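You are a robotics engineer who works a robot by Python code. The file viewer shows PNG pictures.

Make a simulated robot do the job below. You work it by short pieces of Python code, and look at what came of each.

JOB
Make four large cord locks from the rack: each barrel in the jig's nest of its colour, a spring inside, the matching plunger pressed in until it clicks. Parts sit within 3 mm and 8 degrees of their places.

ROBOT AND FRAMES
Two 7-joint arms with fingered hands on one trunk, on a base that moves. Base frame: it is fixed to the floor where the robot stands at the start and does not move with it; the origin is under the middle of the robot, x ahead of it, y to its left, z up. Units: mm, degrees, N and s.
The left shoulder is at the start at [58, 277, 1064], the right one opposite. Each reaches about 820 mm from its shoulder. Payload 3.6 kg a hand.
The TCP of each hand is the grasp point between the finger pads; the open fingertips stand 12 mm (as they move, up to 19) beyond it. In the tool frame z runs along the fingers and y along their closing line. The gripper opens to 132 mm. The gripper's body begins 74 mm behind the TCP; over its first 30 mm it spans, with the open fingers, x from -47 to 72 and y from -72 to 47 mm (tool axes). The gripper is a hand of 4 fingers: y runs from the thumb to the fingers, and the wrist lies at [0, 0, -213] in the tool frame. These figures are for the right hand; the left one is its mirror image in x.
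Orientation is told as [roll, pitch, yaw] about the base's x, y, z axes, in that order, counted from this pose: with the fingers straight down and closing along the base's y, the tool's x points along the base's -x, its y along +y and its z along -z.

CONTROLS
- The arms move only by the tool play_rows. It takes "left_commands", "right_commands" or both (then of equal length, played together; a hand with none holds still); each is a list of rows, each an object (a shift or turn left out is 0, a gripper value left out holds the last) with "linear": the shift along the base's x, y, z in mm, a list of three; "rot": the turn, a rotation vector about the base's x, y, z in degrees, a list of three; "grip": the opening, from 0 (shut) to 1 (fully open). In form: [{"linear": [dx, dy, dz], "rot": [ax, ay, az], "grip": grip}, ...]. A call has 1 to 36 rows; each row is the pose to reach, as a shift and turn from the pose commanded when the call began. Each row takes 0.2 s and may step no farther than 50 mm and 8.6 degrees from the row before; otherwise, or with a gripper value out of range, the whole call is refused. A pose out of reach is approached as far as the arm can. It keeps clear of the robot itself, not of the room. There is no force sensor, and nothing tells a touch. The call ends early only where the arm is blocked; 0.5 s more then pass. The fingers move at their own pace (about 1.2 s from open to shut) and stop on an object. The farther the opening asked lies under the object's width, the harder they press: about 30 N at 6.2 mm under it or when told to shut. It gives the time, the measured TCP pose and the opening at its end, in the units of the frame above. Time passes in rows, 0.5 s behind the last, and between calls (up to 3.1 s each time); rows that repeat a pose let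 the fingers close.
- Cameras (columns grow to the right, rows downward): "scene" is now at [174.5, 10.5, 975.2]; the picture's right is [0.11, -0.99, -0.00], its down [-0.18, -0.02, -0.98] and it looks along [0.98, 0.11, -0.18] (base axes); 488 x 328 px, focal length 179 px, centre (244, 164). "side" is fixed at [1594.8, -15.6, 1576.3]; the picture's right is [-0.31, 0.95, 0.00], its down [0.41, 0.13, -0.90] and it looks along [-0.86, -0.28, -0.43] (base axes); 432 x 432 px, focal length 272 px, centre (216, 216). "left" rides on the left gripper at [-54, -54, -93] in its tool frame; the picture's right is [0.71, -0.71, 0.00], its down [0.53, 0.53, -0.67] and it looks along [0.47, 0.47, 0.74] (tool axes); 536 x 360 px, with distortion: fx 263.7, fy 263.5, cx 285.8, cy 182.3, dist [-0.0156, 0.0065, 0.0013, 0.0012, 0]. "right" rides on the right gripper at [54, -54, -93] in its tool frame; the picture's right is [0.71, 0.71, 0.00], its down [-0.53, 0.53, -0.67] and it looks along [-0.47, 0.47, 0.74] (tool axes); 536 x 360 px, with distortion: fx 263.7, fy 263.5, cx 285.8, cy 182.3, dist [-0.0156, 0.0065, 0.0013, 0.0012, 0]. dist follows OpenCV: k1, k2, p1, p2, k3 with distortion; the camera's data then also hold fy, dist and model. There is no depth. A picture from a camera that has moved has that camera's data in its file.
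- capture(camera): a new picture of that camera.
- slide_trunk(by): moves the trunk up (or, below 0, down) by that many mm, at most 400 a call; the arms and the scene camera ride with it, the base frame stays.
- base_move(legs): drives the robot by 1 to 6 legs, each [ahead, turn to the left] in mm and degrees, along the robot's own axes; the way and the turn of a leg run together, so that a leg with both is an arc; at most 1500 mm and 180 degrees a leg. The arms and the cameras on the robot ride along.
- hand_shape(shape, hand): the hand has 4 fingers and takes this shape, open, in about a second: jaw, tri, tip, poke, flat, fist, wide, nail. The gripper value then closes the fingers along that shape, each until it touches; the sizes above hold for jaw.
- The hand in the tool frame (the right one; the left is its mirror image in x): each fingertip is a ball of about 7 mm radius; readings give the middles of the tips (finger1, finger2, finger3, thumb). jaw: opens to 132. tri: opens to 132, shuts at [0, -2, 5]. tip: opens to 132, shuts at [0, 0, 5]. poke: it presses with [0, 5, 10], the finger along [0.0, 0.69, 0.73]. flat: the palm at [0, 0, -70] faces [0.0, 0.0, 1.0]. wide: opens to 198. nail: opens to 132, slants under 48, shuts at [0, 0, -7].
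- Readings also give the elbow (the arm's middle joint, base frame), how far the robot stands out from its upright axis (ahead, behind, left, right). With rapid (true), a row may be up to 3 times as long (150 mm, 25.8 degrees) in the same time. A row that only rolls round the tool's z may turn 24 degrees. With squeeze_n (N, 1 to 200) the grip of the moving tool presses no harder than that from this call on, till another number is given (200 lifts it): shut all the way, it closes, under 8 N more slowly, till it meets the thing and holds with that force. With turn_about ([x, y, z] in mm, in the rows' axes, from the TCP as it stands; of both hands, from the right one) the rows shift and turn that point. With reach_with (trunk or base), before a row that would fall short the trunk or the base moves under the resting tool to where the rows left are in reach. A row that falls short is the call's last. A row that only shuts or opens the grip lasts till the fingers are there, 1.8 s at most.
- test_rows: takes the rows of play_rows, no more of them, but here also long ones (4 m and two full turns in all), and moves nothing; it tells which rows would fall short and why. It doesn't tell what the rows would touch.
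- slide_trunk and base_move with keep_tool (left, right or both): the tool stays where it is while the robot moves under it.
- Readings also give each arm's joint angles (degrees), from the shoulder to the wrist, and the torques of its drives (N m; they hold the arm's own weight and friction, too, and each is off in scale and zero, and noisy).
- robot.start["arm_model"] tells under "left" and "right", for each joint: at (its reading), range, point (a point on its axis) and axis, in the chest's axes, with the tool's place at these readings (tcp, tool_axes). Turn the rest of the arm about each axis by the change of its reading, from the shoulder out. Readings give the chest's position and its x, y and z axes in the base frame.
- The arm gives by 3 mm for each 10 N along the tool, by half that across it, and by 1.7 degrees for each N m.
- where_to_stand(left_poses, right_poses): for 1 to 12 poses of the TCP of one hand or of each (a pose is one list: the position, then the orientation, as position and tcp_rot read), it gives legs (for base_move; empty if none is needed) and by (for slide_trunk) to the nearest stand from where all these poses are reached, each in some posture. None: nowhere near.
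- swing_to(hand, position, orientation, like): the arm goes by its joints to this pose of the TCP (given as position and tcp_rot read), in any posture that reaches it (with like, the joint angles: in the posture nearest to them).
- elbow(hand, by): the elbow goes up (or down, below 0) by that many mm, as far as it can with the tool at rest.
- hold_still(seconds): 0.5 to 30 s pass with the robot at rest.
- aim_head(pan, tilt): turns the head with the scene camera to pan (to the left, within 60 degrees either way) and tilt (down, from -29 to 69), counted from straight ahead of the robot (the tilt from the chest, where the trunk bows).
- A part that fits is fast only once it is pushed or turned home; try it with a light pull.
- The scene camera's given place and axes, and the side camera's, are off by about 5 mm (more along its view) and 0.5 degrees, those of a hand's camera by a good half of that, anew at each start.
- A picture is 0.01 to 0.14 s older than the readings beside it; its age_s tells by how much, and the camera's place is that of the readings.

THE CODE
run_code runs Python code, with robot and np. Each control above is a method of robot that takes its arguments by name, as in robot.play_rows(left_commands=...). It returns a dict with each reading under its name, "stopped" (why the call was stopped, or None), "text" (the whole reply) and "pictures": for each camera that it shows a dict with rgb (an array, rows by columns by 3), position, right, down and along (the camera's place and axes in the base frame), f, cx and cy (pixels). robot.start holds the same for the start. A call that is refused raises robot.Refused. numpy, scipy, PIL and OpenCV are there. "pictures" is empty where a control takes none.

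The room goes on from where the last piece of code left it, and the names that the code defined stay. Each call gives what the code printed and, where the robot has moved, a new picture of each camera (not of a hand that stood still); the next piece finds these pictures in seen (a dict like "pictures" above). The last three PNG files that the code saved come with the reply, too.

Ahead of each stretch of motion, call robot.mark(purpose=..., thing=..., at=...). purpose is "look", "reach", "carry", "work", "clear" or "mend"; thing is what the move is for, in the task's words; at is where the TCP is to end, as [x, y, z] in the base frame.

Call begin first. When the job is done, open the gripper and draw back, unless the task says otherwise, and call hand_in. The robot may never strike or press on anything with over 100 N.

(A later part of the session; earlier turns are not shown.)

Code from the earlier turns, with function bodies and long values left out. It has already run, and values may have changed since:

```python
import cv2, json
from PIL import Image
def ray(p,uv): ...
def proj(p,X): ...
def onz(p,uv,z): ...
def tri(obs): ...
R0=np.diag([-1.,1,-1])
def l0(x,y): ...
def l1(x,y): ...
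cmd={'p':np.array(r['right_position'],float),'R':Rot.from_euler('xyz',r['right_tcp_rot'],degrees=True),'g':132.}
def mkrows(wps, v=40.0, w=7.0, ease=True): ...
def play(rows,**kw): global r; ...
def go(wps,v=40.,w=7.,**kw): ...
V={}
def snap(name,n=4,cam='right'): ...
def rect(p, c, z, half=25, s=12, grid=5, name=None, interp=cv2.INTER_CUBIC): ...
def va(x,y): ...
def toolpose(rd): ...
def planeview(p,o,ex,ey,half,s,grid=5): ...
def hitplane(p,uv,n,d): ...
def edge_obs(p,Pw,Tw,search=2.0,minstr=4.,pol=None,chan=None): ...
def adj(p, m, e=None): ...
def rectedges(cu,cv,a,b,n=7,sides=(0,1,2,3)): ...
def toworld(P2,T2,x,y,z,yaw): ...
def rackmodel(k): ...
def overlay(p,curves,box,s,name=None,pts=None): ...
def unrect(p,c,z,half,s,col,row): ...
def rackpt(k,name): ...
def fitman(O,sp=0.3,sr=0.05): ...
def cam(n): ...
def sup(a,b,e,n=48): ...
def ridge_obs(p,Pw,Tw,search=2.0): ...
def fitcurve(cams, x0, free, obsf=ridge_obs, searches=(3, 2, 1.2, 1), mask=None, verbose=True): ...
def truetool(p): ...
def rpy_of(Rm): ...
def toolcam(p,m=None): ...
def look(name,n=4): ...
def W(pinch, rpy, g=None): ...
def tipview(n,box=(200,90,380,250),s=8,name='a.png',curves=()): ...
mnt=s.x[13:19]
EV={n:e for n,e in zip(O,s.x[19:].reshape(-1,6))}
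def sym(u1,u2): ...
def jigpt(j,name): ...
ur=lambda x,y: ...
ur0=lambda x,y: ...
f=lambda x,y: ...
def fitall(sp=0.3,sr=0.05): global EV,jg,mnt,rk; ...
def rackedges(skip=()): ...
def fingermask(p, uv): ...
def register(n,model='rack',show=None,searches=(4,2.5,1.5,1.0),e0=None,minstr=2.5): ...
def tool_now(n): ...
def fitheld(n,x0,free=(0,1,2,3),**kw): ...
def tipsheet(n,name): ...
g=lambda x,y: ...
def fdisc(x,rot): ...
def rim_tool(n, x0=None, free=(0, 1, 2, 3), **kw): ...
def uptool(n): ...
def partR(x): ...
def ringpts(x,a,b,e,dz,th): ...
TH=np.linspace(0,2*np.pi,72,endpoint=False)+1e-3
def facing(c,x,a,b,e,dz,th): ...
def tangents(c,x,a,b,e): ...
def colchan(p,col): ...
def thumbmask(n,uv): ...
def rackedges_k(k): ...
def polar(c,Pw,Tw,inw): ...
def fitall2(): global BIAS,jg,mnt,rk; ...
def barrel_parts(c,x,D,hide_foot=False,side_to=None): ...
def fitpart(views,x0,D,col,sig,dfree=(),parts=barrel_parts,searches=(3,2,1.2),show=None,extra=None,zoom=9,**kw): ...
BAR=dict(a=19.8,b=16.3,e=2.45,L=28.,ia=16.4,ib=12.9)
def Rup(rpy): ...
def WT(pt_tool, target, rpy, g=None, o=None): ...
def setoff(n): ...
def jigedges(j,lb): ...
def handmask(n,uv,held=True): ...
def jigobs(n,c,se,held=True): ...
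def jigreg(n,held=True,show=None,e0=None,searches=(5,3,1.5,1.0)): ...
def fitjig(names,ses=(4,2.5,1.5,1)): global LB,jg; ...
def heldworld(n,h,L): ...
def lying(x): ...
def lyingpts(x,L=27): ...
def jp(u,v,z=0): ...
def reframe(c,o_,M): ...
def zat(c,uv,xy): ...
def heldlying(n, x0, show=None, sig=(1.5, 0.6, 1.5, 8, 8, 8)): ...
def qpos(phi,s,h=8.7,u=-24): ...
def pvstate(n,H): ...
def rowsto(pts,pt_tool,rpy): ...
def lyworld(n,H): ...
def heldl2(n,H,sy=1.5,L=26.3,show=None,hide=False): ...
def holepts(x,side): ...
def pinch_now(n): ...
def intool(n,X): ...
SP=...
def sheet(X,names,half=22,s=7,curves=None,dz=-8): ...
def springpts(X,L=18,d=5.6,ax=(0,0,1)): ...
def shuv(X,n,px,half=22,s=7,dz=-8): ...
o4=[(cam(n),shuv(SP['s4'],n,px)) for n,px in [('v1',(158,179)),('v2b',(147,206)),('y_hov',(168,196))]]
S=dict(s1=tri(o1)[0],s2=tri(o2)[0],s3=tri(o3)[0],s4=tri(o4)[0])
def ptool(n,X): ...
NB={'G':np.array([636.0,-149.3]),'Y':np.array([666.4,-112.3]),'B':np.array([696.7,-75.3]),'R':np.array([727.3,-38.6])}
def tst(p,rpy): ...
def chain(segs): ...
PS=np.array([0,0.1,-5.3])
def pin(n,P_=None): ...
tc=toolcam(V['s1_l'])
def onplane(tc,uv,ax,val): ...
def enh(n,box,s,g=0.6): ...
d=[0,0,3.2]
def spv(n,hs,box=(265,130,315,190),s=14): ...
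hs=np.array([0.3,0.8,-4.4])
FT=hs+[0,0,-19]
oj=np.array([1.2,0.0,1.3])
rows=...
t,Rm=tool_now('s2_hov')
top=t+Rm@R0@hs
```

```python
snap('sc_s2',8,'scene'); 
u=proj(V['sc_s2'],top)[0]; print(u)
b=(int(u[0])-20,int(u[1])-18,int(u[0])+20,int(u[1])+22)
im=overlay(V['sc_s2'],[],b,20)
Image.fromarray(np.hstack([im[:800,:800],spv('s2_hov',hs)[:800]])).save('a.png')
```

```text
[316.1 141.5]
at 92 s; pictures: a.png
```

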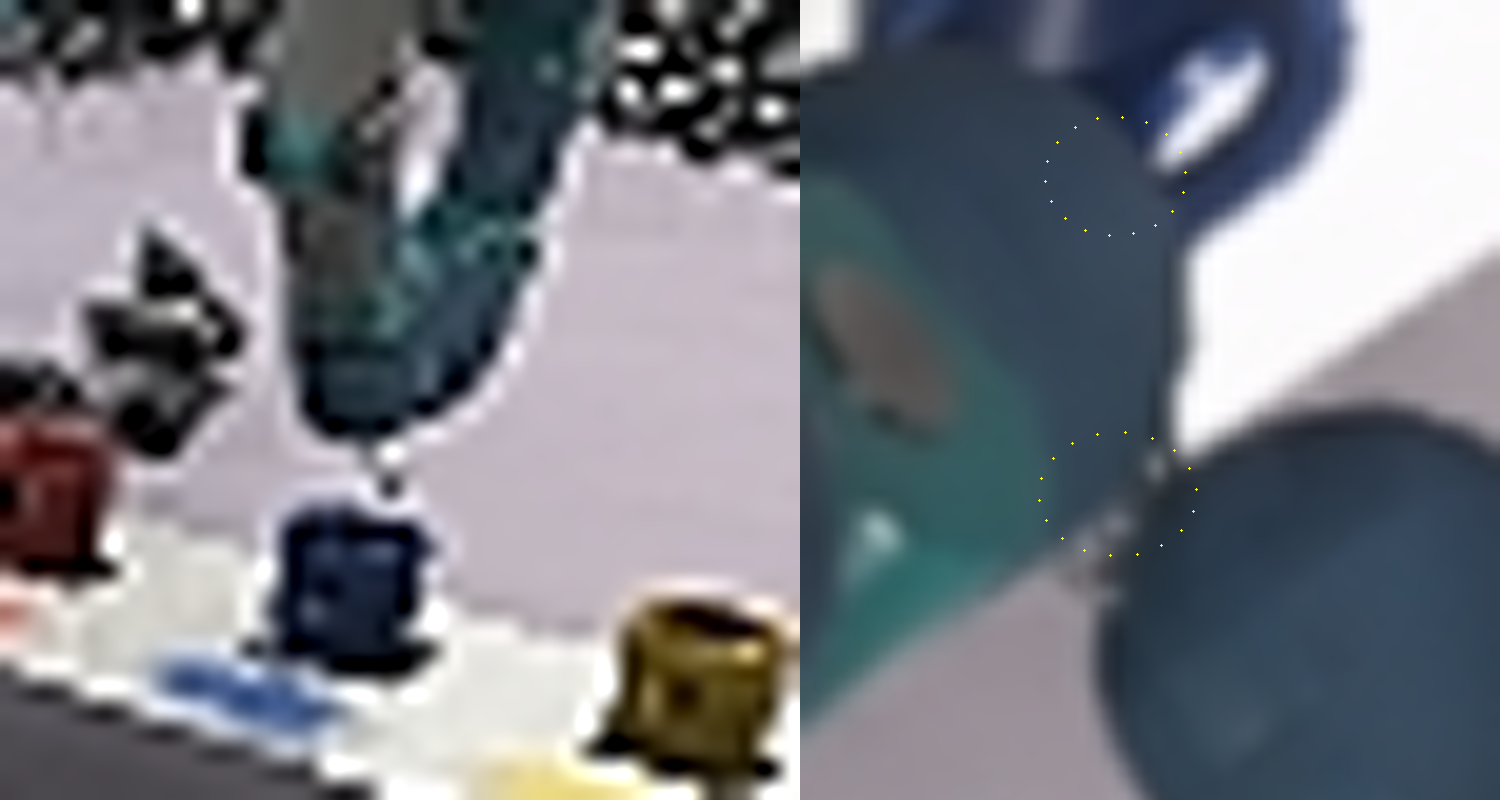

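```python
oj=np.array([0.3,0.3,0.9]); tg=NB['B']+[0.3,0.9]
play([{'linear':(WT(FT,[*tg,z],-125,o=oj)[0]-cmd['p']).tolist()} for z in (780.5,776,771.5,768.3,767.2)])
look('s2_in'); jigreg('s2_in',held=True); setoff('s2_in')
heldworld('s2_in',np.r_[hs,0,0,0],19)
Image.fromarray(np.hstack([spv('s2_hov',hs),spv('s2_in',hs)])).save('a.png')
```

```text
47 t 93.5 cmd [696.8 -73.4 791.5] [   0.    0. -125.] got [696.5, -73.3, 791.6] [0.2, -0.1, -125.2] w 0.3 tips [[93.6, 0.3, -6.8], [0.1, 8.3, 4.4], [-92.5, 0.0, -6.9], [-0.4, -6.9, 5.7]] q [53.0, 108.6, -71.6, 114.2, 98.4, -62.2, 107.3] tq [7.71, 9.48, 4.71, -1.51, -0.15, 0.02, 0.01]
s2_in true tcp [696.66, -71.37, 792.05] [0.08, -0.19, -125.17] off [0.16, -2.03, -0.55] [0.2, -0.05, 0.17]
jigreg s2_in [-0.93, -1.54, -1.54, -0.05, -0.03, 0.04] n 138 med 0.18 sd [0.14, 0.13, 0.12]
off [1.08, -0.48, 0.99]
tcp [695.73, -72.91, 790.51] foot [696.2, -73.7, 767.12] top [696.21, -73.64, 786.12] yaw -125.2
at 93 s; pictures: scene, right, side, a.png
```

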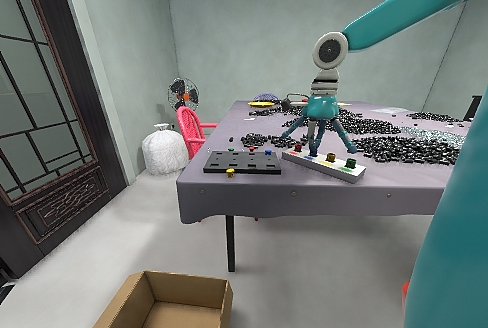

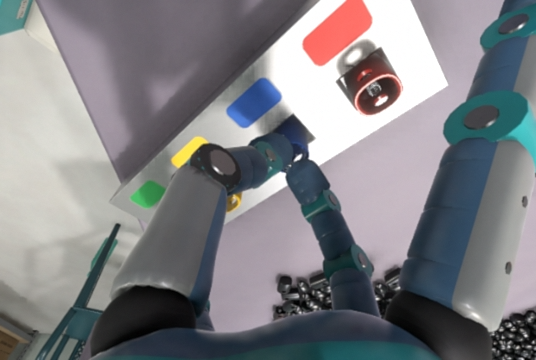

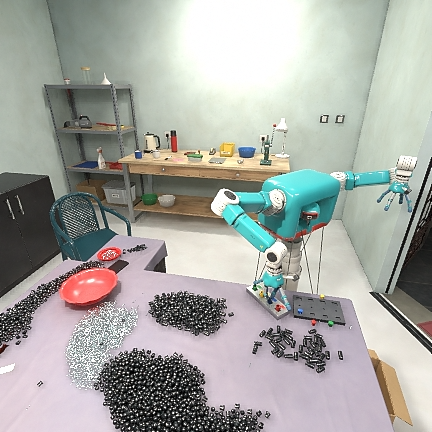

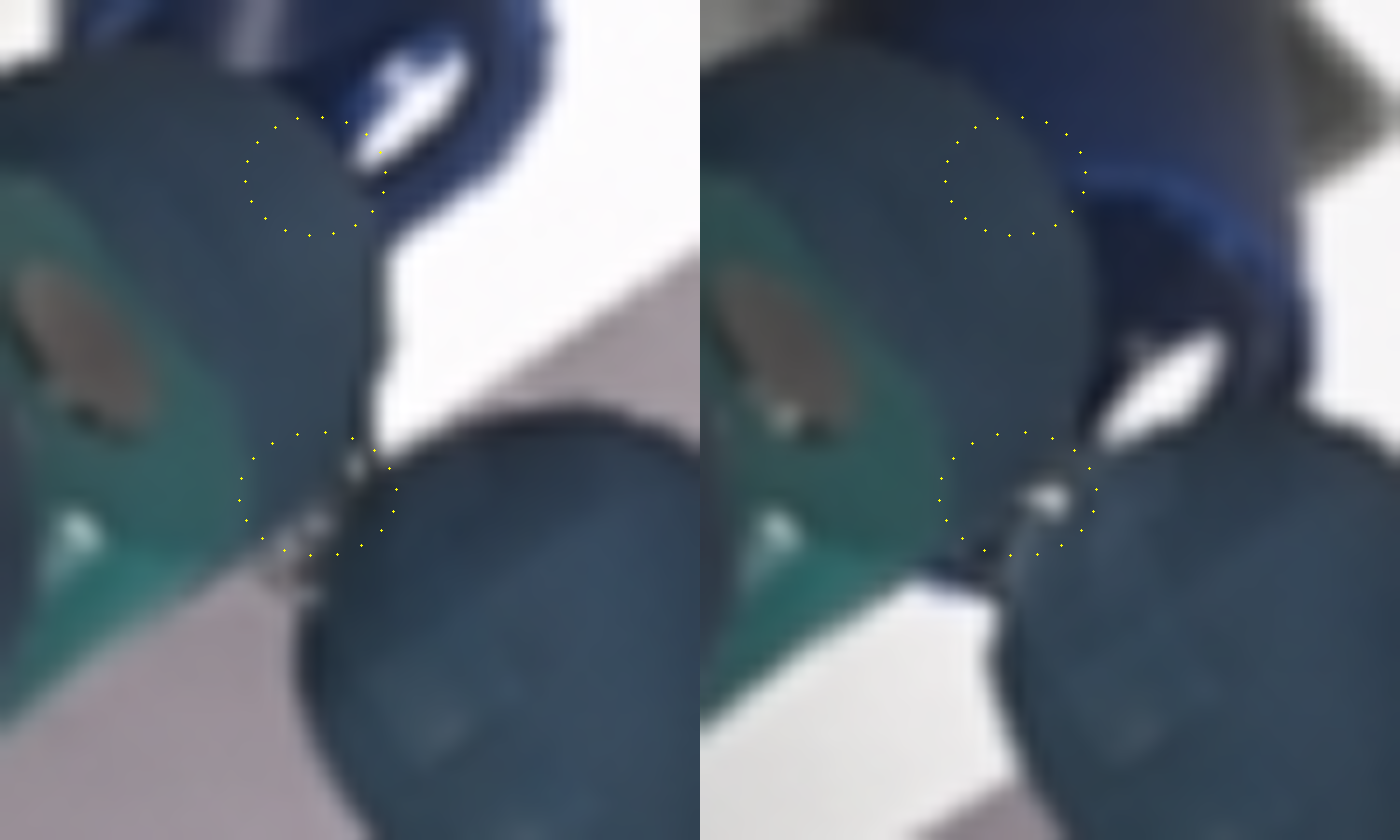

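```python
robot.mark(purpose='clear',thing='spring',at=[697,-74,791])
d=[0.6,-0.8,0.6]
play([{'linear':d},{'linear':d},{'linear':d,'grip':14/132}])
look('s2_rel'); jigreg('s2_rel',held=True)
tipview('s2_rel',name='b.png',curves=[(springpts(np.r_[NB['B'],771.5],L=19,d=5.2),(255,255,0))])
```

```text
48 t 95.3 cmd [697.4 -74.2 792.1] [   0.    0. -125.] got [697.2, -74.2, 792.2] [0.2, -0.1, -125.2] w 14.6 tips [[95.8, 0.4, -9.1], [0.2, 13.4, 4.6], [-91.6, -0.2, -5.6], [0.1, -13.9, 5.2]] q [52.9, 108.8, -71.7, 114.2, 98.5, -62.1, 107.0] tq [7.87, 9.13, 4.92, -1.56, -0.08, -0.05, -0.02]
s2_rel true tcp [697.47, -74.9, 792.16] [0.12, -0.16, -125.3] off [-0.06, 0.7, -0.06] [0.2, 0.01, 0.3]
jigreg s2_rel [-1.16, 0.53, -1.41, -0.06, 0.01, 0.11] n 113 med 0.2 sd [0.14, 0.13, 0.12]
at 95 s; pictures: scene, right, side, b.png
```

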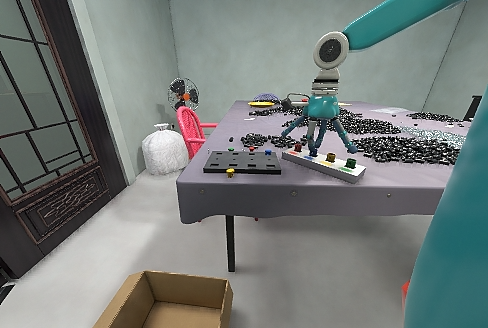

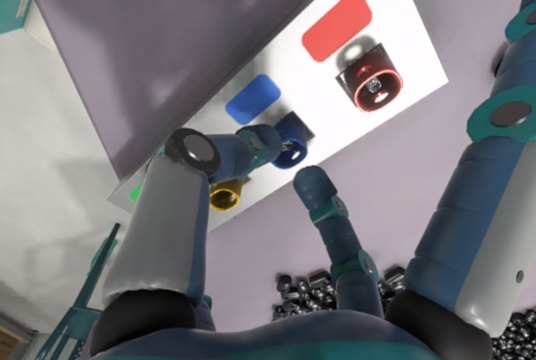

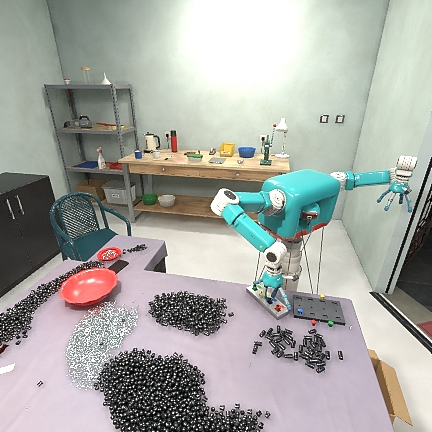

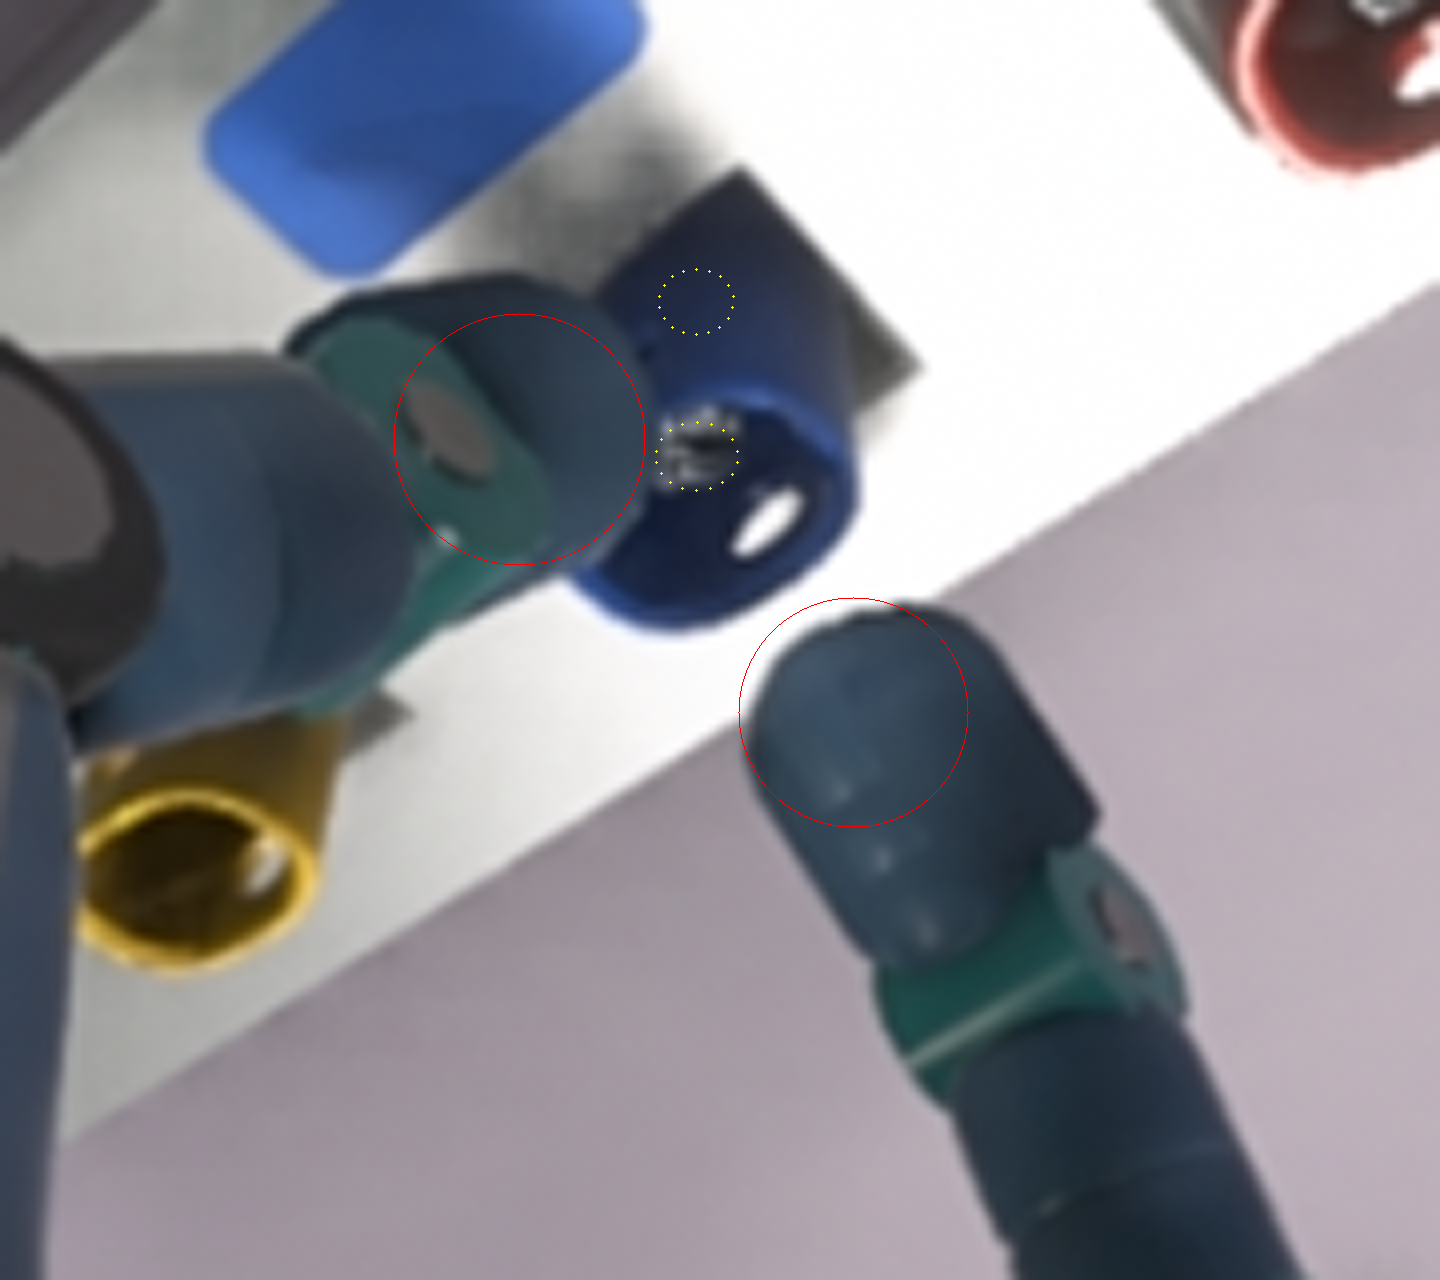

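```python
robot.mark(purpose='reach',thing='spring',at=[719,232,761])
o=np.array([0.6,0.5,0.6])
rows=chain([([(cmd['p']+[0,5,9],-125,None),WT(PS,[702,0,799],-125,o=o),WT(PS,[718,215,782],-125,o=o),WT(PS,[*S['s4'][:2],774],-125,o=o)],38,6),
            ([WT(PS,[*S['s4'][:2],768.5],-125,o=o)],7,6)])
print(len(rows)); play(rows)
look('s4_pre'); register('s4_pre',show='a.png'); print(pin('s4_pre'),S['s4']); setoff('s4_pre')
tipview('s4_pre',name='b.png',curves=[(springpts(S['s4'],L=19,d=5.2),(255,255,0))])
```

```text
14
49 t 98.3 cmd [720.  233.  774.4] [   0.    0. -125.] got [720.0, 232.4, 776.4] [0.2, -0.1, -125.2] w 14.6 tips [[95.8, 0.4, -9.1], [0.2, 13.4, 4.6], [-91.6, -0.2, -5.6], [0.1, -13.9, 5.2]] q [76.0, 52.8, -71.9, 61.0, 89.3, -82.0, 111.8] tq [20.61, 6.19, 4.78, -0.35, -0.1, 0.03, 0.01]
s4_pre true tcp [720.1, 232.59, 774.71] [0.08, -0.15, -125.17] off [-0.15, 0.36, -0.31] [0.16, -0.02, 0.17]
reg s4_pre [-0.84, 0.84, 0.29, 0.07, 0.12, -0.04] n 139 med 0.22 sd [0.18, 0.15, 0.22]
[719.3 233.4 769.7] [719.4 232.4 758.8]
off [0.7, -0.48, -0.6]
at 98 s; pictures: scene, right, side, a.png, b.png
```

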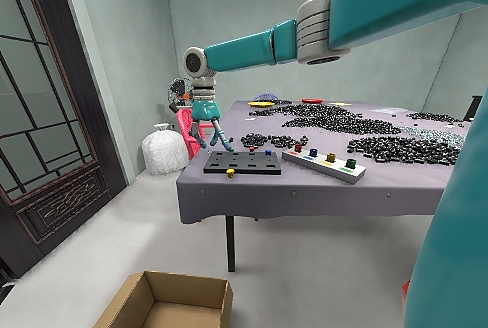

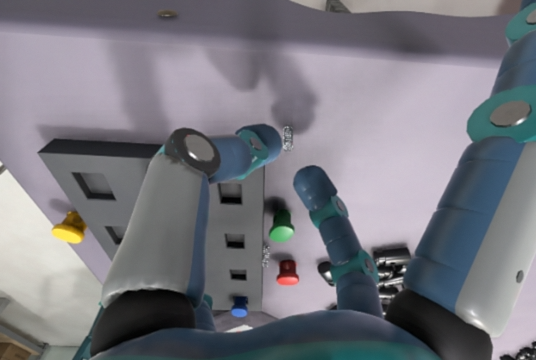

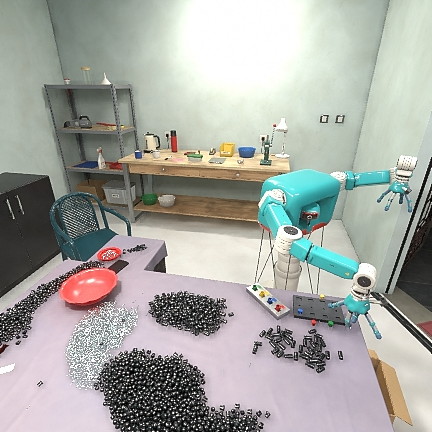

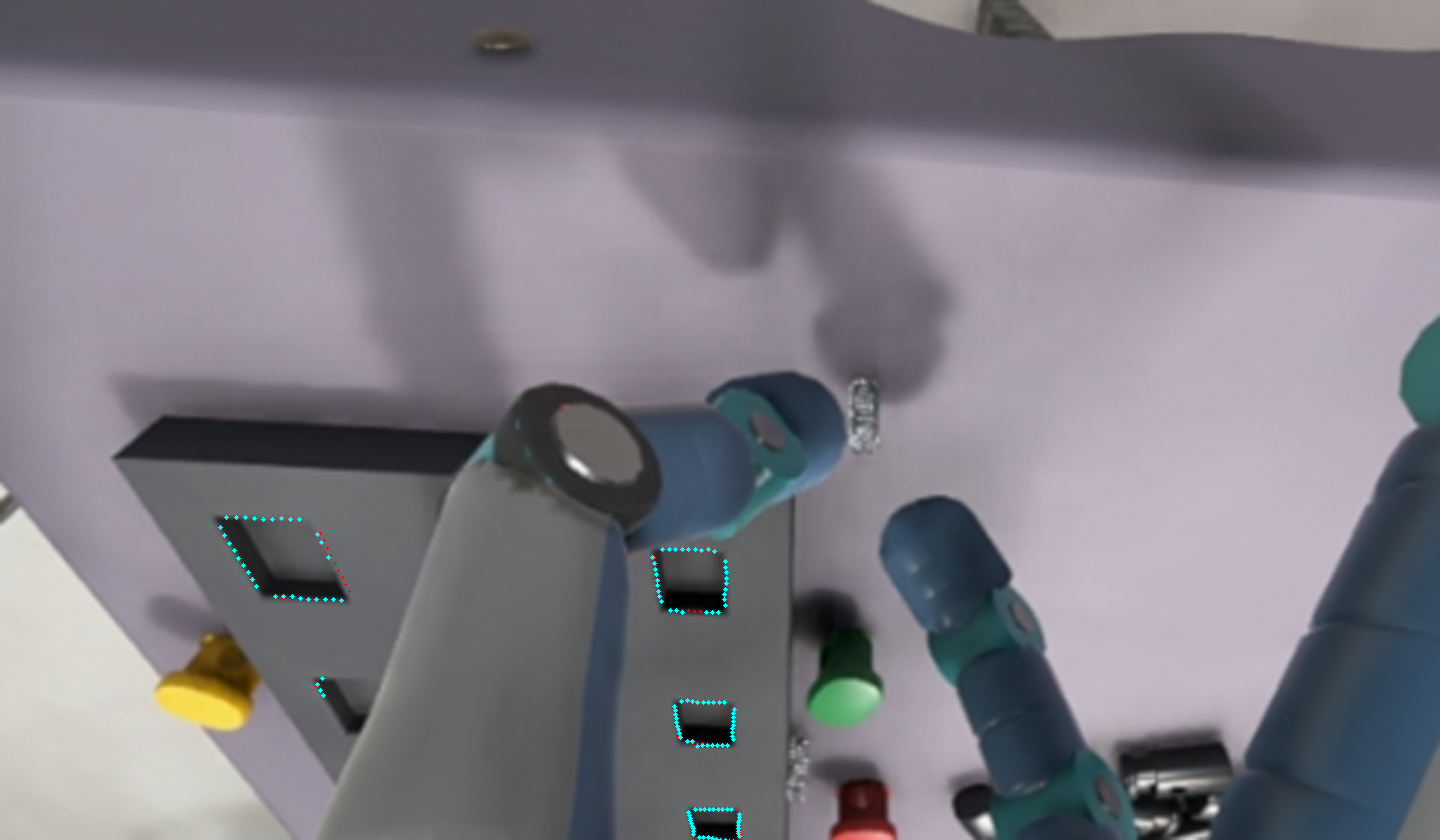

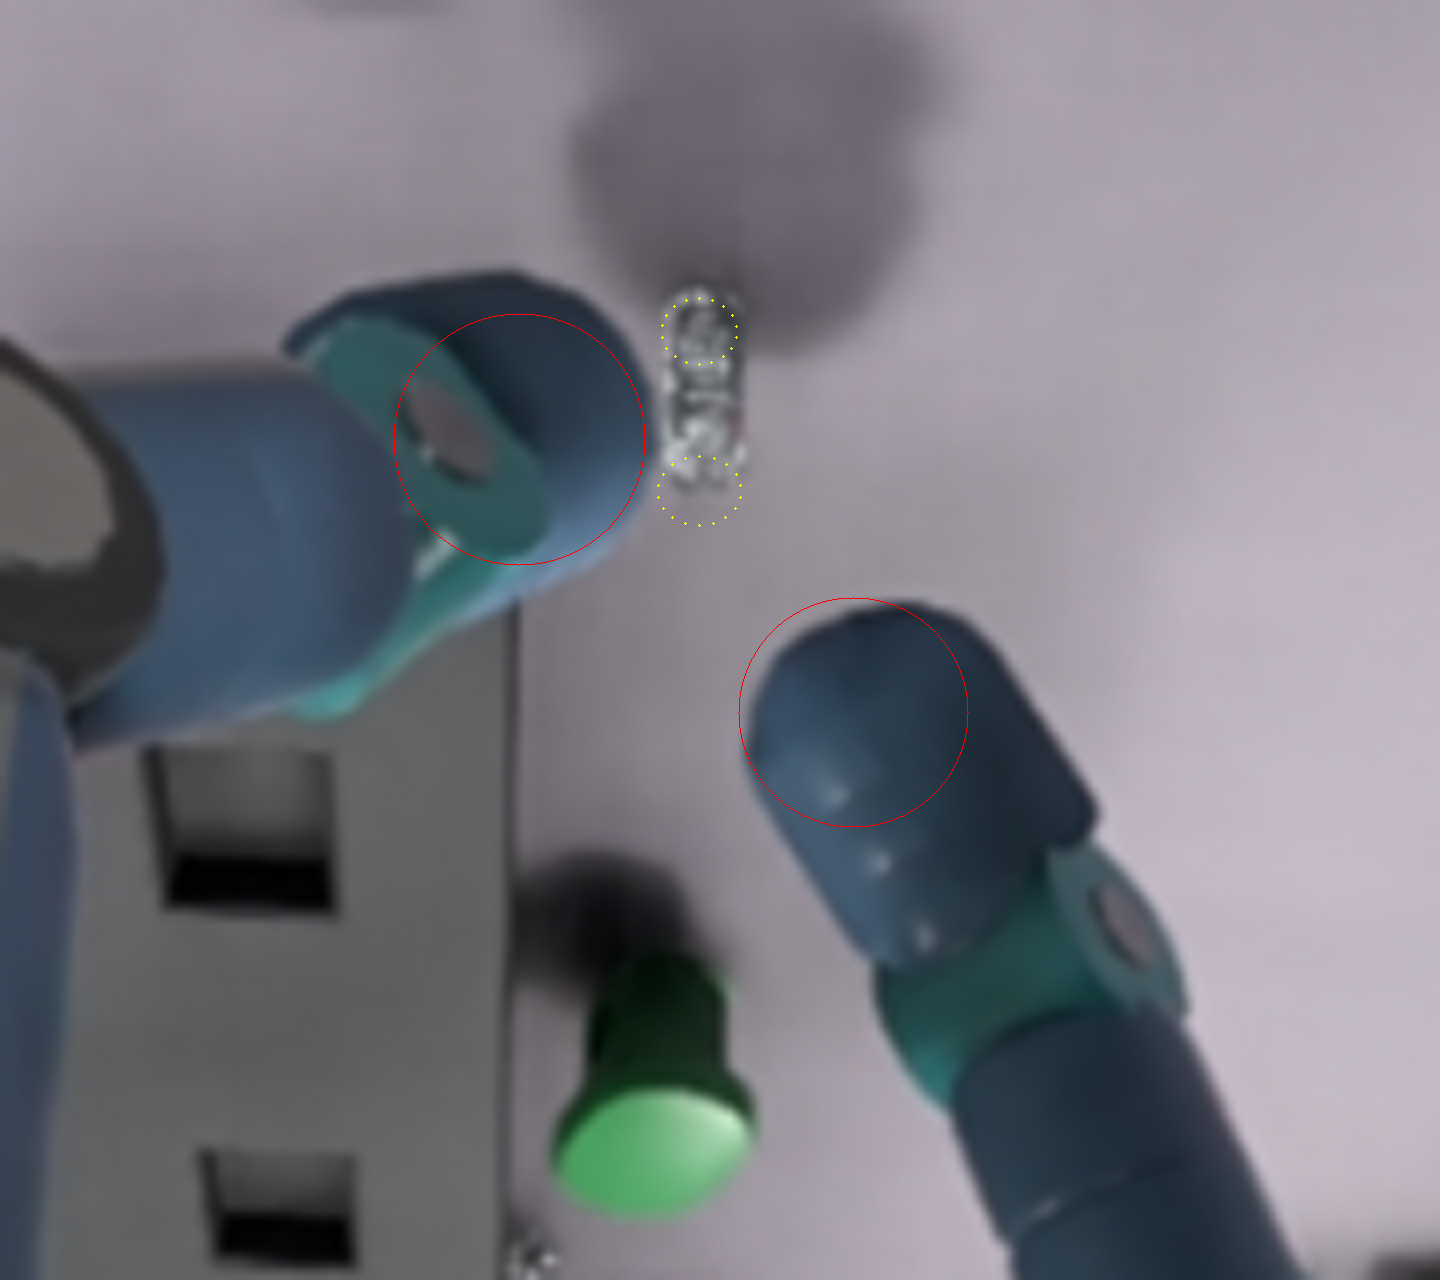

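```python
snap('s4_pre_b',16)
def enh2(n,box,s,curves=()):
    p=dict(cam(n) if n in EV else adj(V[n],mnt,None)); im=p['rgb'].astype(float); sub=im[box[1]:box[3],box[0]:box[2]]
    lo,hi=np.percentile(sub,2),np.percentile(sub,99.5); p['rgb']=np.clip((im-lo)/(hi-lo)*255,0,255).astype(np.uint8)
    return overlay(p,list(curves),box,s)
EV['s4_pre_b']=EV['s4_pre']
im=V['s4_pre_b']['rgb'].astype(float); ch=im[...,1]-0.5*(im[...,0]+im[...,2]); sub=ch[120:165,275:305]; sub=np.clip((sub-np.percentile(sub,5))/(np.ptp(sub))*300,0,255).astype(np.uint8)
g=cv2.resize(np.dstack([sub]*3),None,fx=20,fy=20,interpolation=cv2.INTER_CUBIC)
Image.fromarray(np.hstack([enh2('s4_pre_b',(275,120,305,165),20,[(springpts(S['s4'],L=19,d=5.2),(255,0,0))]),g])).save('a.png')
```

```text
at 98 s; pictures: a.png
```

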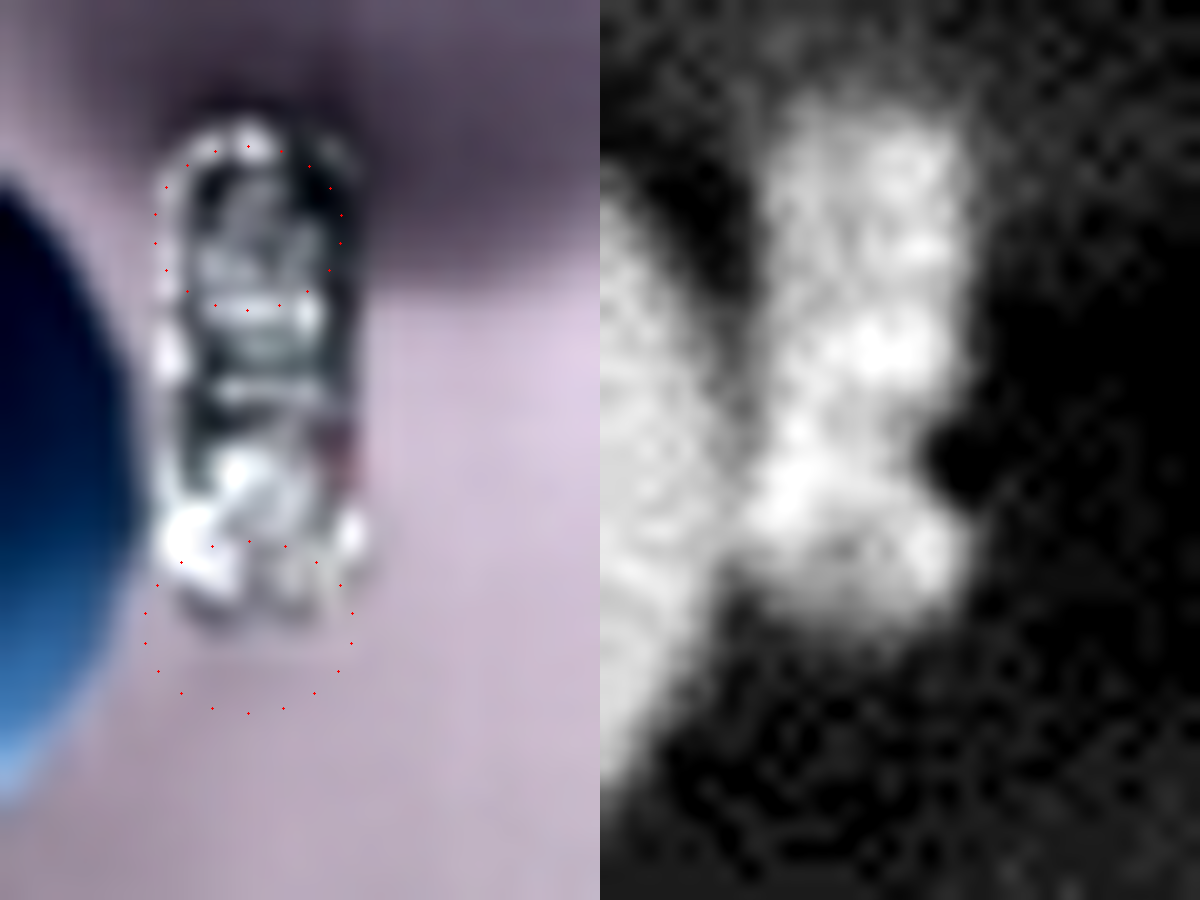

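```python
top4=np.array([275,120])+np.array([260,550])/20; ft4=np.array([275,120])+np.array([260,205])/20
print('top',tri(o4+[(cam('s4_pre'),top4)]))
print('top 2 views',tri([o4[1],(cam('s4_pre'),top4)]))
print('foot',tri([(cam('v2b'),shuv(SP['s4'],'v2b',(262,106))),(cam('s4_pre'),ft4)]))
print(onz(cam('s4_pre'),ft4,740))
X4=np.r_[onz(cam('s4_pre'),ft4,740)[:2],757]
Image.fromarray(np.vstack([sheet(X4,['v1','v2b','g_l3','y_hov','s4_pre'],curves=springpts(X4,L=17,d=5.3)),sheet(S['s3'],['s2_at','s2_l','s4_pre','y_pre2','b_pre'],curves=springpts(S['s3'],L=19,d=5.3)),sheet(S['s3'],['s2_at','s2_l','s4_pre','y_pre2','b_pre'])])).save('a.png')
```

```text
top (array([719.7, 233.7, 758. ]), [array([ 0.6, -0.2]), array([-0.1,  0.2]), array([-0.3, -0.2]), array([0.4, 0.9])])
top 2 views (array([719.6, 233.9, 757.6]), [array([0.3, 0.1]), array([0.3, 0.1])])
foot (array([719.9, 233.2, 739.8]), [array([0.4, 0.2]), array([0.5, 0.1])])
[719.6 233.3 740. ]
at 98 s; pictures: a.png
```

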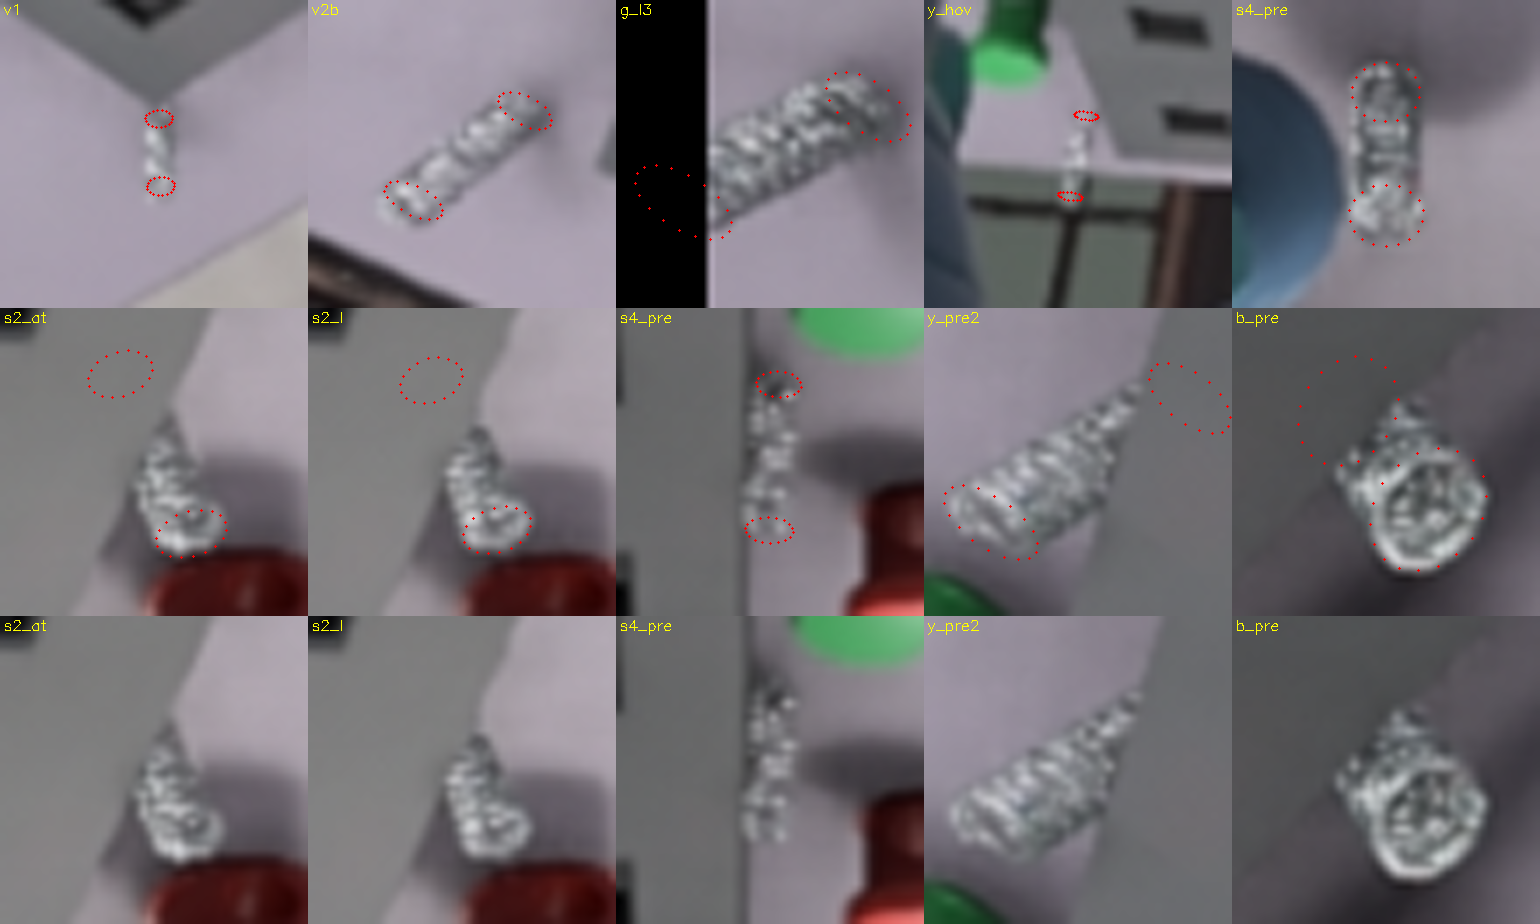

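```python
S['s4']=np.array([719.6,233.6,757.8])
o=np.array([0.6,0.0,0.1])
go([WT(PS,[*S['s4'][:2],754.6],-125,o=o)],v=7)
look('s4_at'); register('s4_at'); print(pin('s4_at'),S['s4']); setoff('s4_at')
tipview('s4_at',name='b.png',curves=[(springpts(S['s4'],L=17.8,d=5.3),(255,255,0))])
```

```text
50 t 99.8 cmd [720.1 233.7 760. ] [   0.    0. -125.] got [719.4, 234.0, 760.8] [0.2, -0.1, -125.2] w 14.6 tips [[95.8, 0.4, -9.1], [0.2, 13.4, 4.6], [-91.6, -0.2, -5.6], [0.1, -13.9, 5.2]] q [74.8, 51.7, -72.0, 59.8, 88.6, -80.8, 111.4] tq [20.78, 7.08, 4.73, -0.25, -0.14, 0.07, 0.03]
s4_at true tcp [719.77, 233.79, 760.2] [0.1, -0.12, -125.24] off [0.35, -0.13, -0.2] [0.15, 0.01, 0.24]
reg s4_at [-0.97, 0.78, 0.46, 0.04, 0.09, -0.01] n 130 med 0.23 sd [0.18, 0.14, 0.21]
[718.9 234.5 755.4] [719.6 233.6 757.8]
off [1.32, -0.92, -0.66]
at 100 s; pictures: scene, right, side, b.png
```

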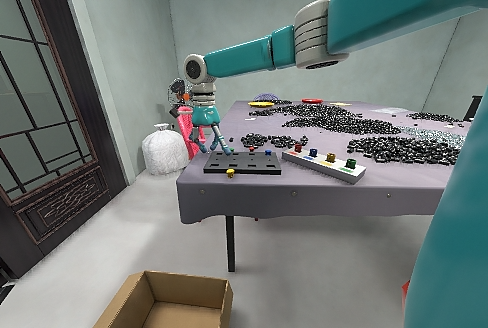

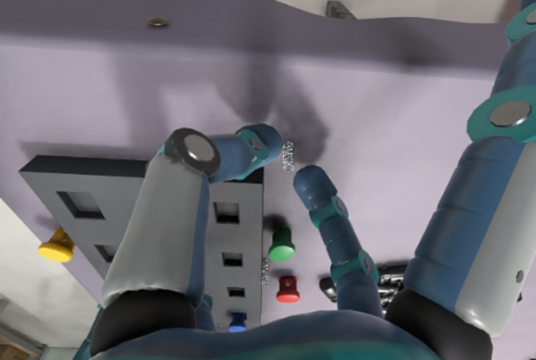

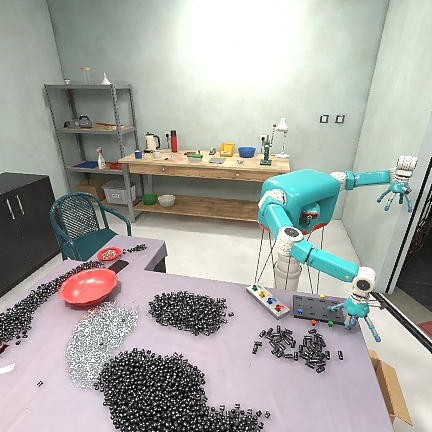

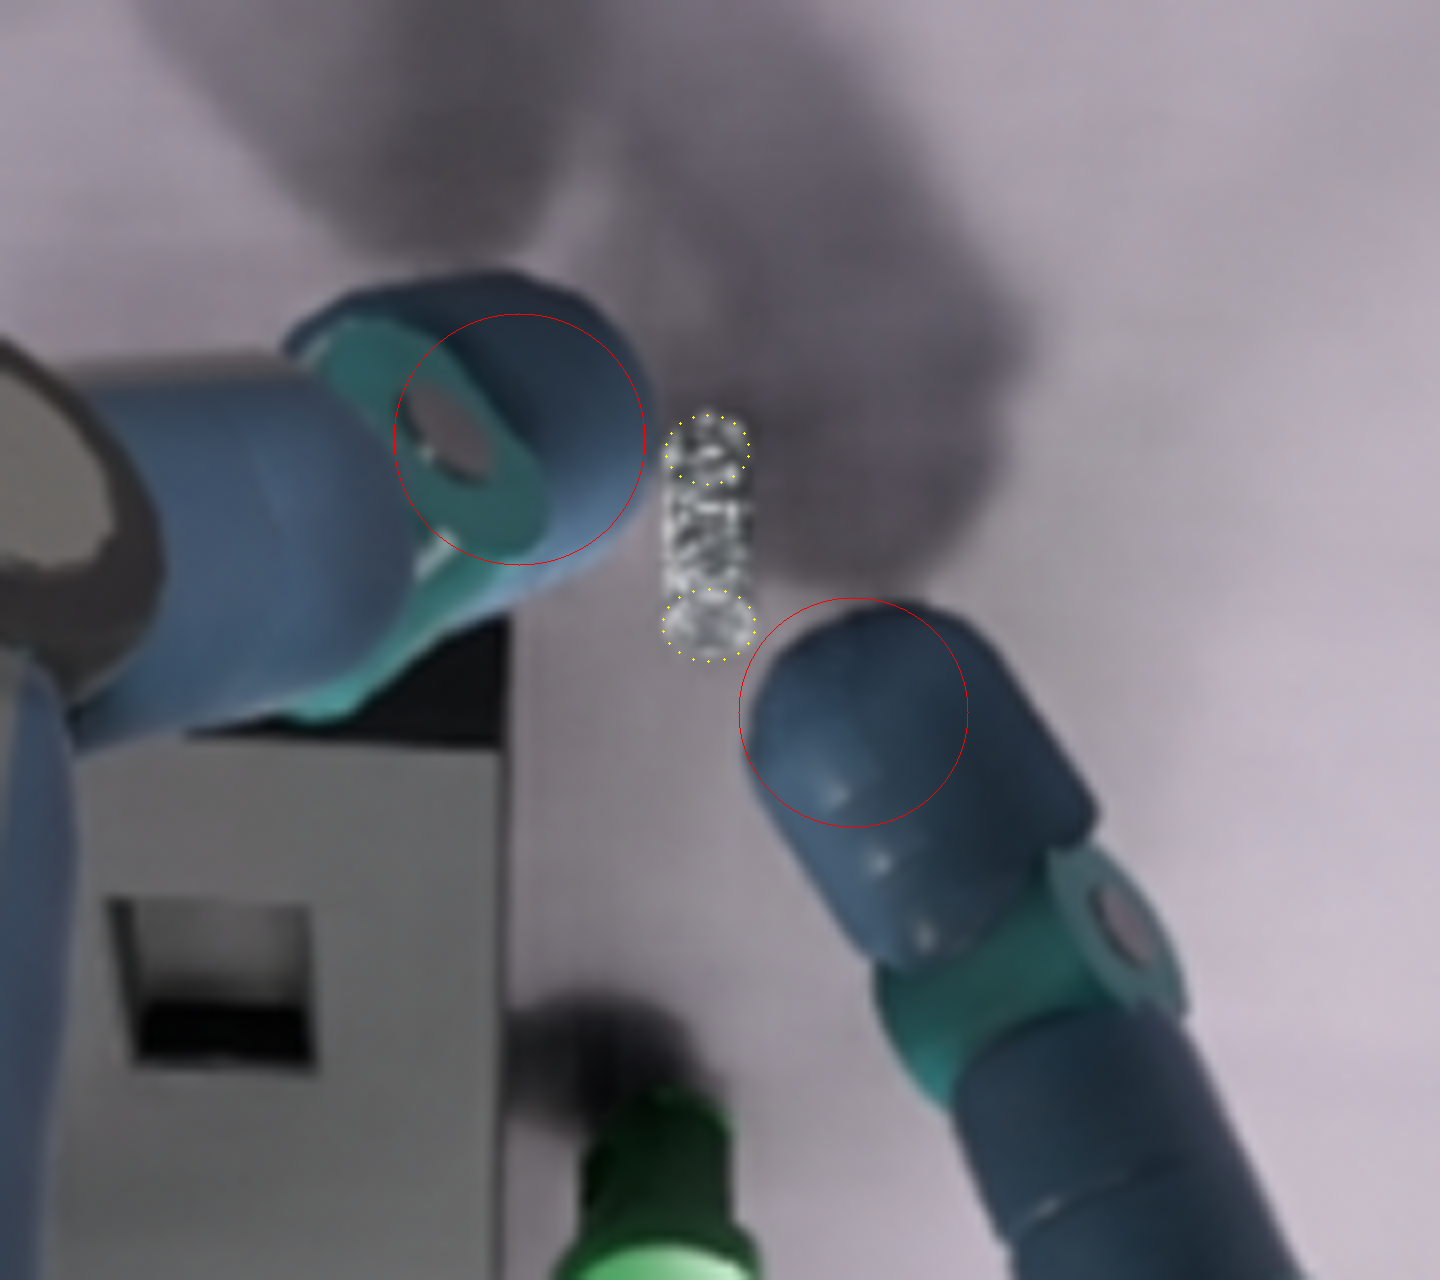

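```python
d=[0.6,-0.8,-0.4]
play([{'linear':d},{'linear':d},{'linear':d,'grip':0.0}],squeeze_n=2)
look('s4_grip'); register('s4_grip'); print(pin('s4_grip'),S['s4']); setoff('s4_grip')
hs=ptool('s4_grip',S['s4']); print(hs)
def spv(n,hs,box=(265,130,315,190),s=14,L=18):
    return overlay(uptool(n),[(springpts(hs,L=L,d=5.3),(255,255,0))],box,s)
Image.fromarray(np.hstack([spv('s4_grip',hs),spv('s1_l',hs)])).save('a.png')
```

```text
51 t 101.2 cmd [720.7 232.9 759.6] [   0.    0. -125.] got [720.3, 232.2, 762.0] [0.2, -0.1, -125.2] w 2.6 tips [[92.4, 0.1, -5.6], [0.2, 8.3, 5.7], [-91.7, 0.3, -5.1], [0.7, -7.7, 4.8]] q [74.8, 51.7, -72.0, 59.8, 88.7, -80.8, 111.3] tq [20.61, 6.23, 4.69, -0.25, -0.09, -0.03, -0.01]
s4_grip true tcp [721.33, 233.35, 761.91] [0.09, -0.24, -125.17] off [-0.61, -0.49, -2.31] [0.25, -0.07, 0.17]
reg s4_grip [-1.82, 0.77, -1.21, 0.01, 0.07, 0.0] n 132 med 0.26 sd [0.19, 0.15, 0.21]
[719.6 234.  755.4] [719.6 233.6 757.8]
off [1.21, -1.27, -1.1]
[ 0.4  0.4 -2.9]
at 101 s; pictures: scene, right, side, a.png
```

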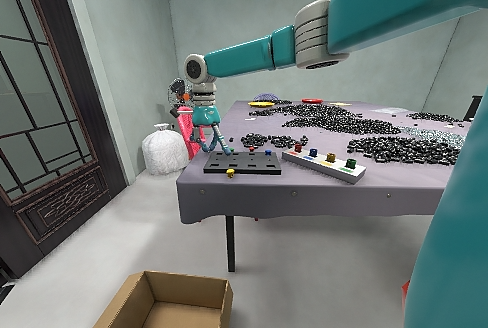

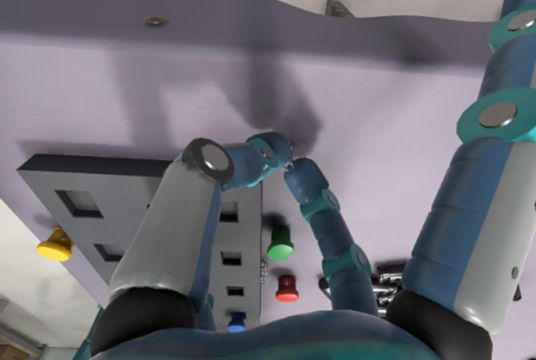

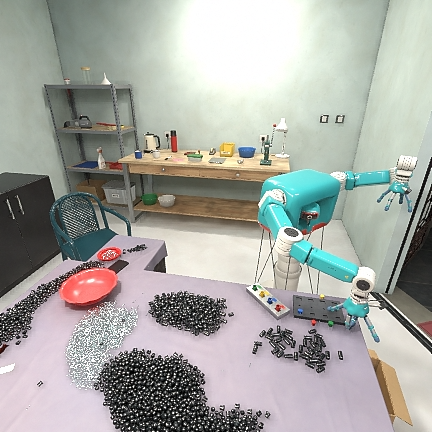

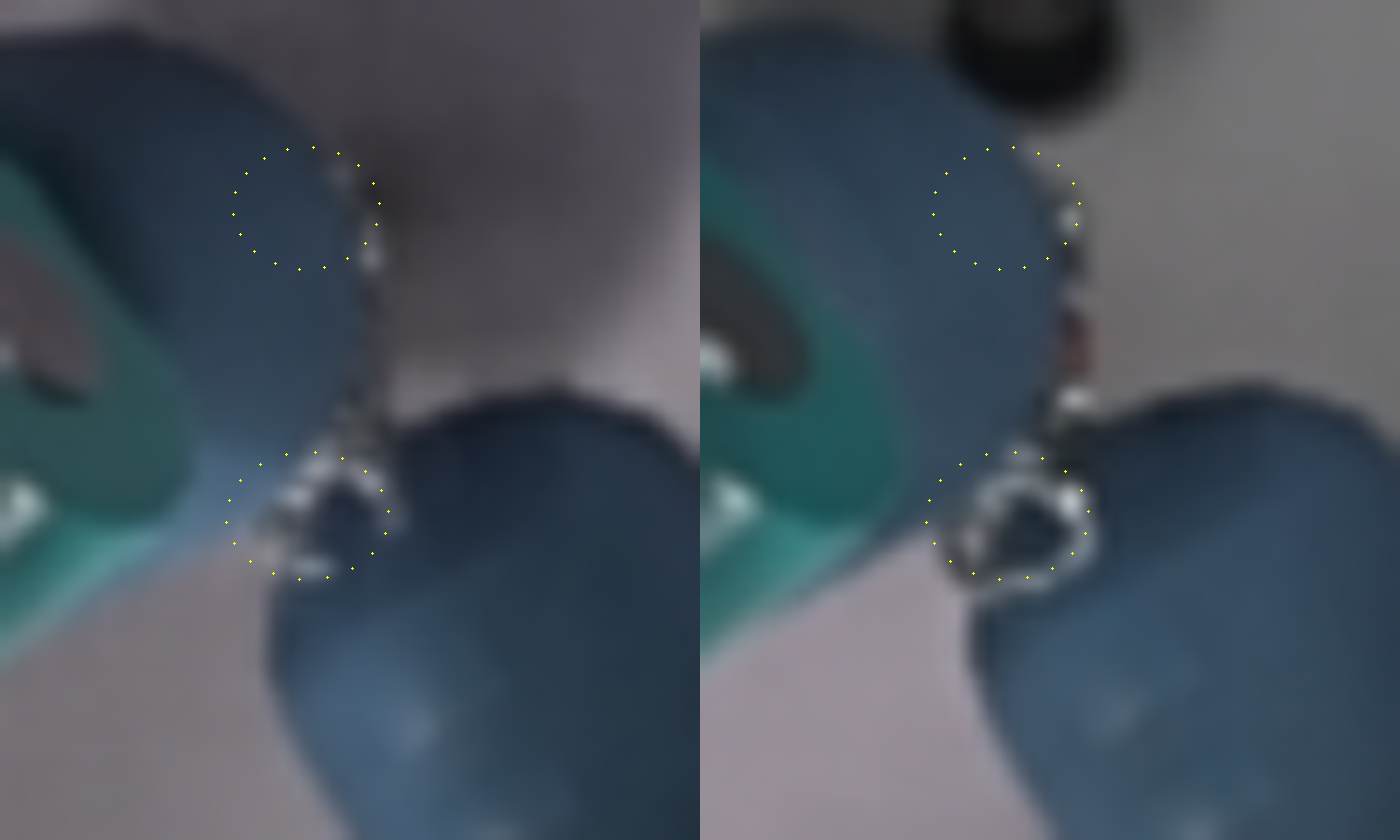

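```python
robot.mark(purpose='carry',thing='spring',at=[636,-149,790])
hs=np.array([0.0,0.7,-2.9]); FT=hs+[0,0,-18]
oj=np.array([1.1,-0.3,1.0])
rows=chain([([(cmd['p']+[0,0,14],-125,None),WT(FT,[715,210,772],-125,o=oj),WT(FT,[680,50,792],-125,o=oj),WT(FT,[641,-125,791],-125,o=oj),WT(FT,[*NB['G'],787],-125,o=oj)],32,6),
            ([WT(FT,[*NB['G'],782],-125,o=oj)],7,6)])
print(len(rows)); play(rows)
look('s4_hov'); jigreg('s4_hov',held=True); setoff('s4_hov')
heldworld('s4_hov',np.r_[hs,0,0,0],18)
t,Rm=tool_now('s4_hov'); top=t+Rm@R0@hs
tipview('s4_hov',name='b.png',curves=[(springpts(top,L=18,d=5.3),(255,255,0)),(ringpts(np.r_[NB['G'],777.5,50.5,0,0],BAR['ia'],BAR['ib'],BAR['e'],0,TH)[0],(255,0,0))])
```

```text
18
52 t 105.3 cmd [ 636.5 -149.2  803.9] [   0.    0. -125.] got [636.5, -148.0, 804.3] [0.2, -0.1, -125.2] w 2.6 tips [[90.3, 0.0, -4.3], [0.2, 8.3, 5.7], [-88.5, -0.5, -3.1], [0.7, -7.7, 4.8]] q [52.9, 125.8, -81.5, 130.4, 97.9, -52.1, 104.8] tq [3.0, 7.75, 3.65, -1.34, -0.15, 0.07, 0.02]
s4_hov true tcp [636.48, -149.28, 803.99] [0.07, -0.13, -125.12] off [0.05, 0.08, -0.09] [0.15, -0.01, 0.12]
jigreg s4_hov [-1.33, 0.84, -0.27, -0.0, -0.01, 0.01] n 86 med 0.28 sd [0.17, 0.17, 0.19]
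off [1.38, -0.76, 0.18]
tcp [635.15, -148.43, 803.72] foot [635.72, -148.89, 782.82] top [635.72, -148.84, 800.82] yaw -125.1
at 105 s; pictures: scene, right, side, b.png
```

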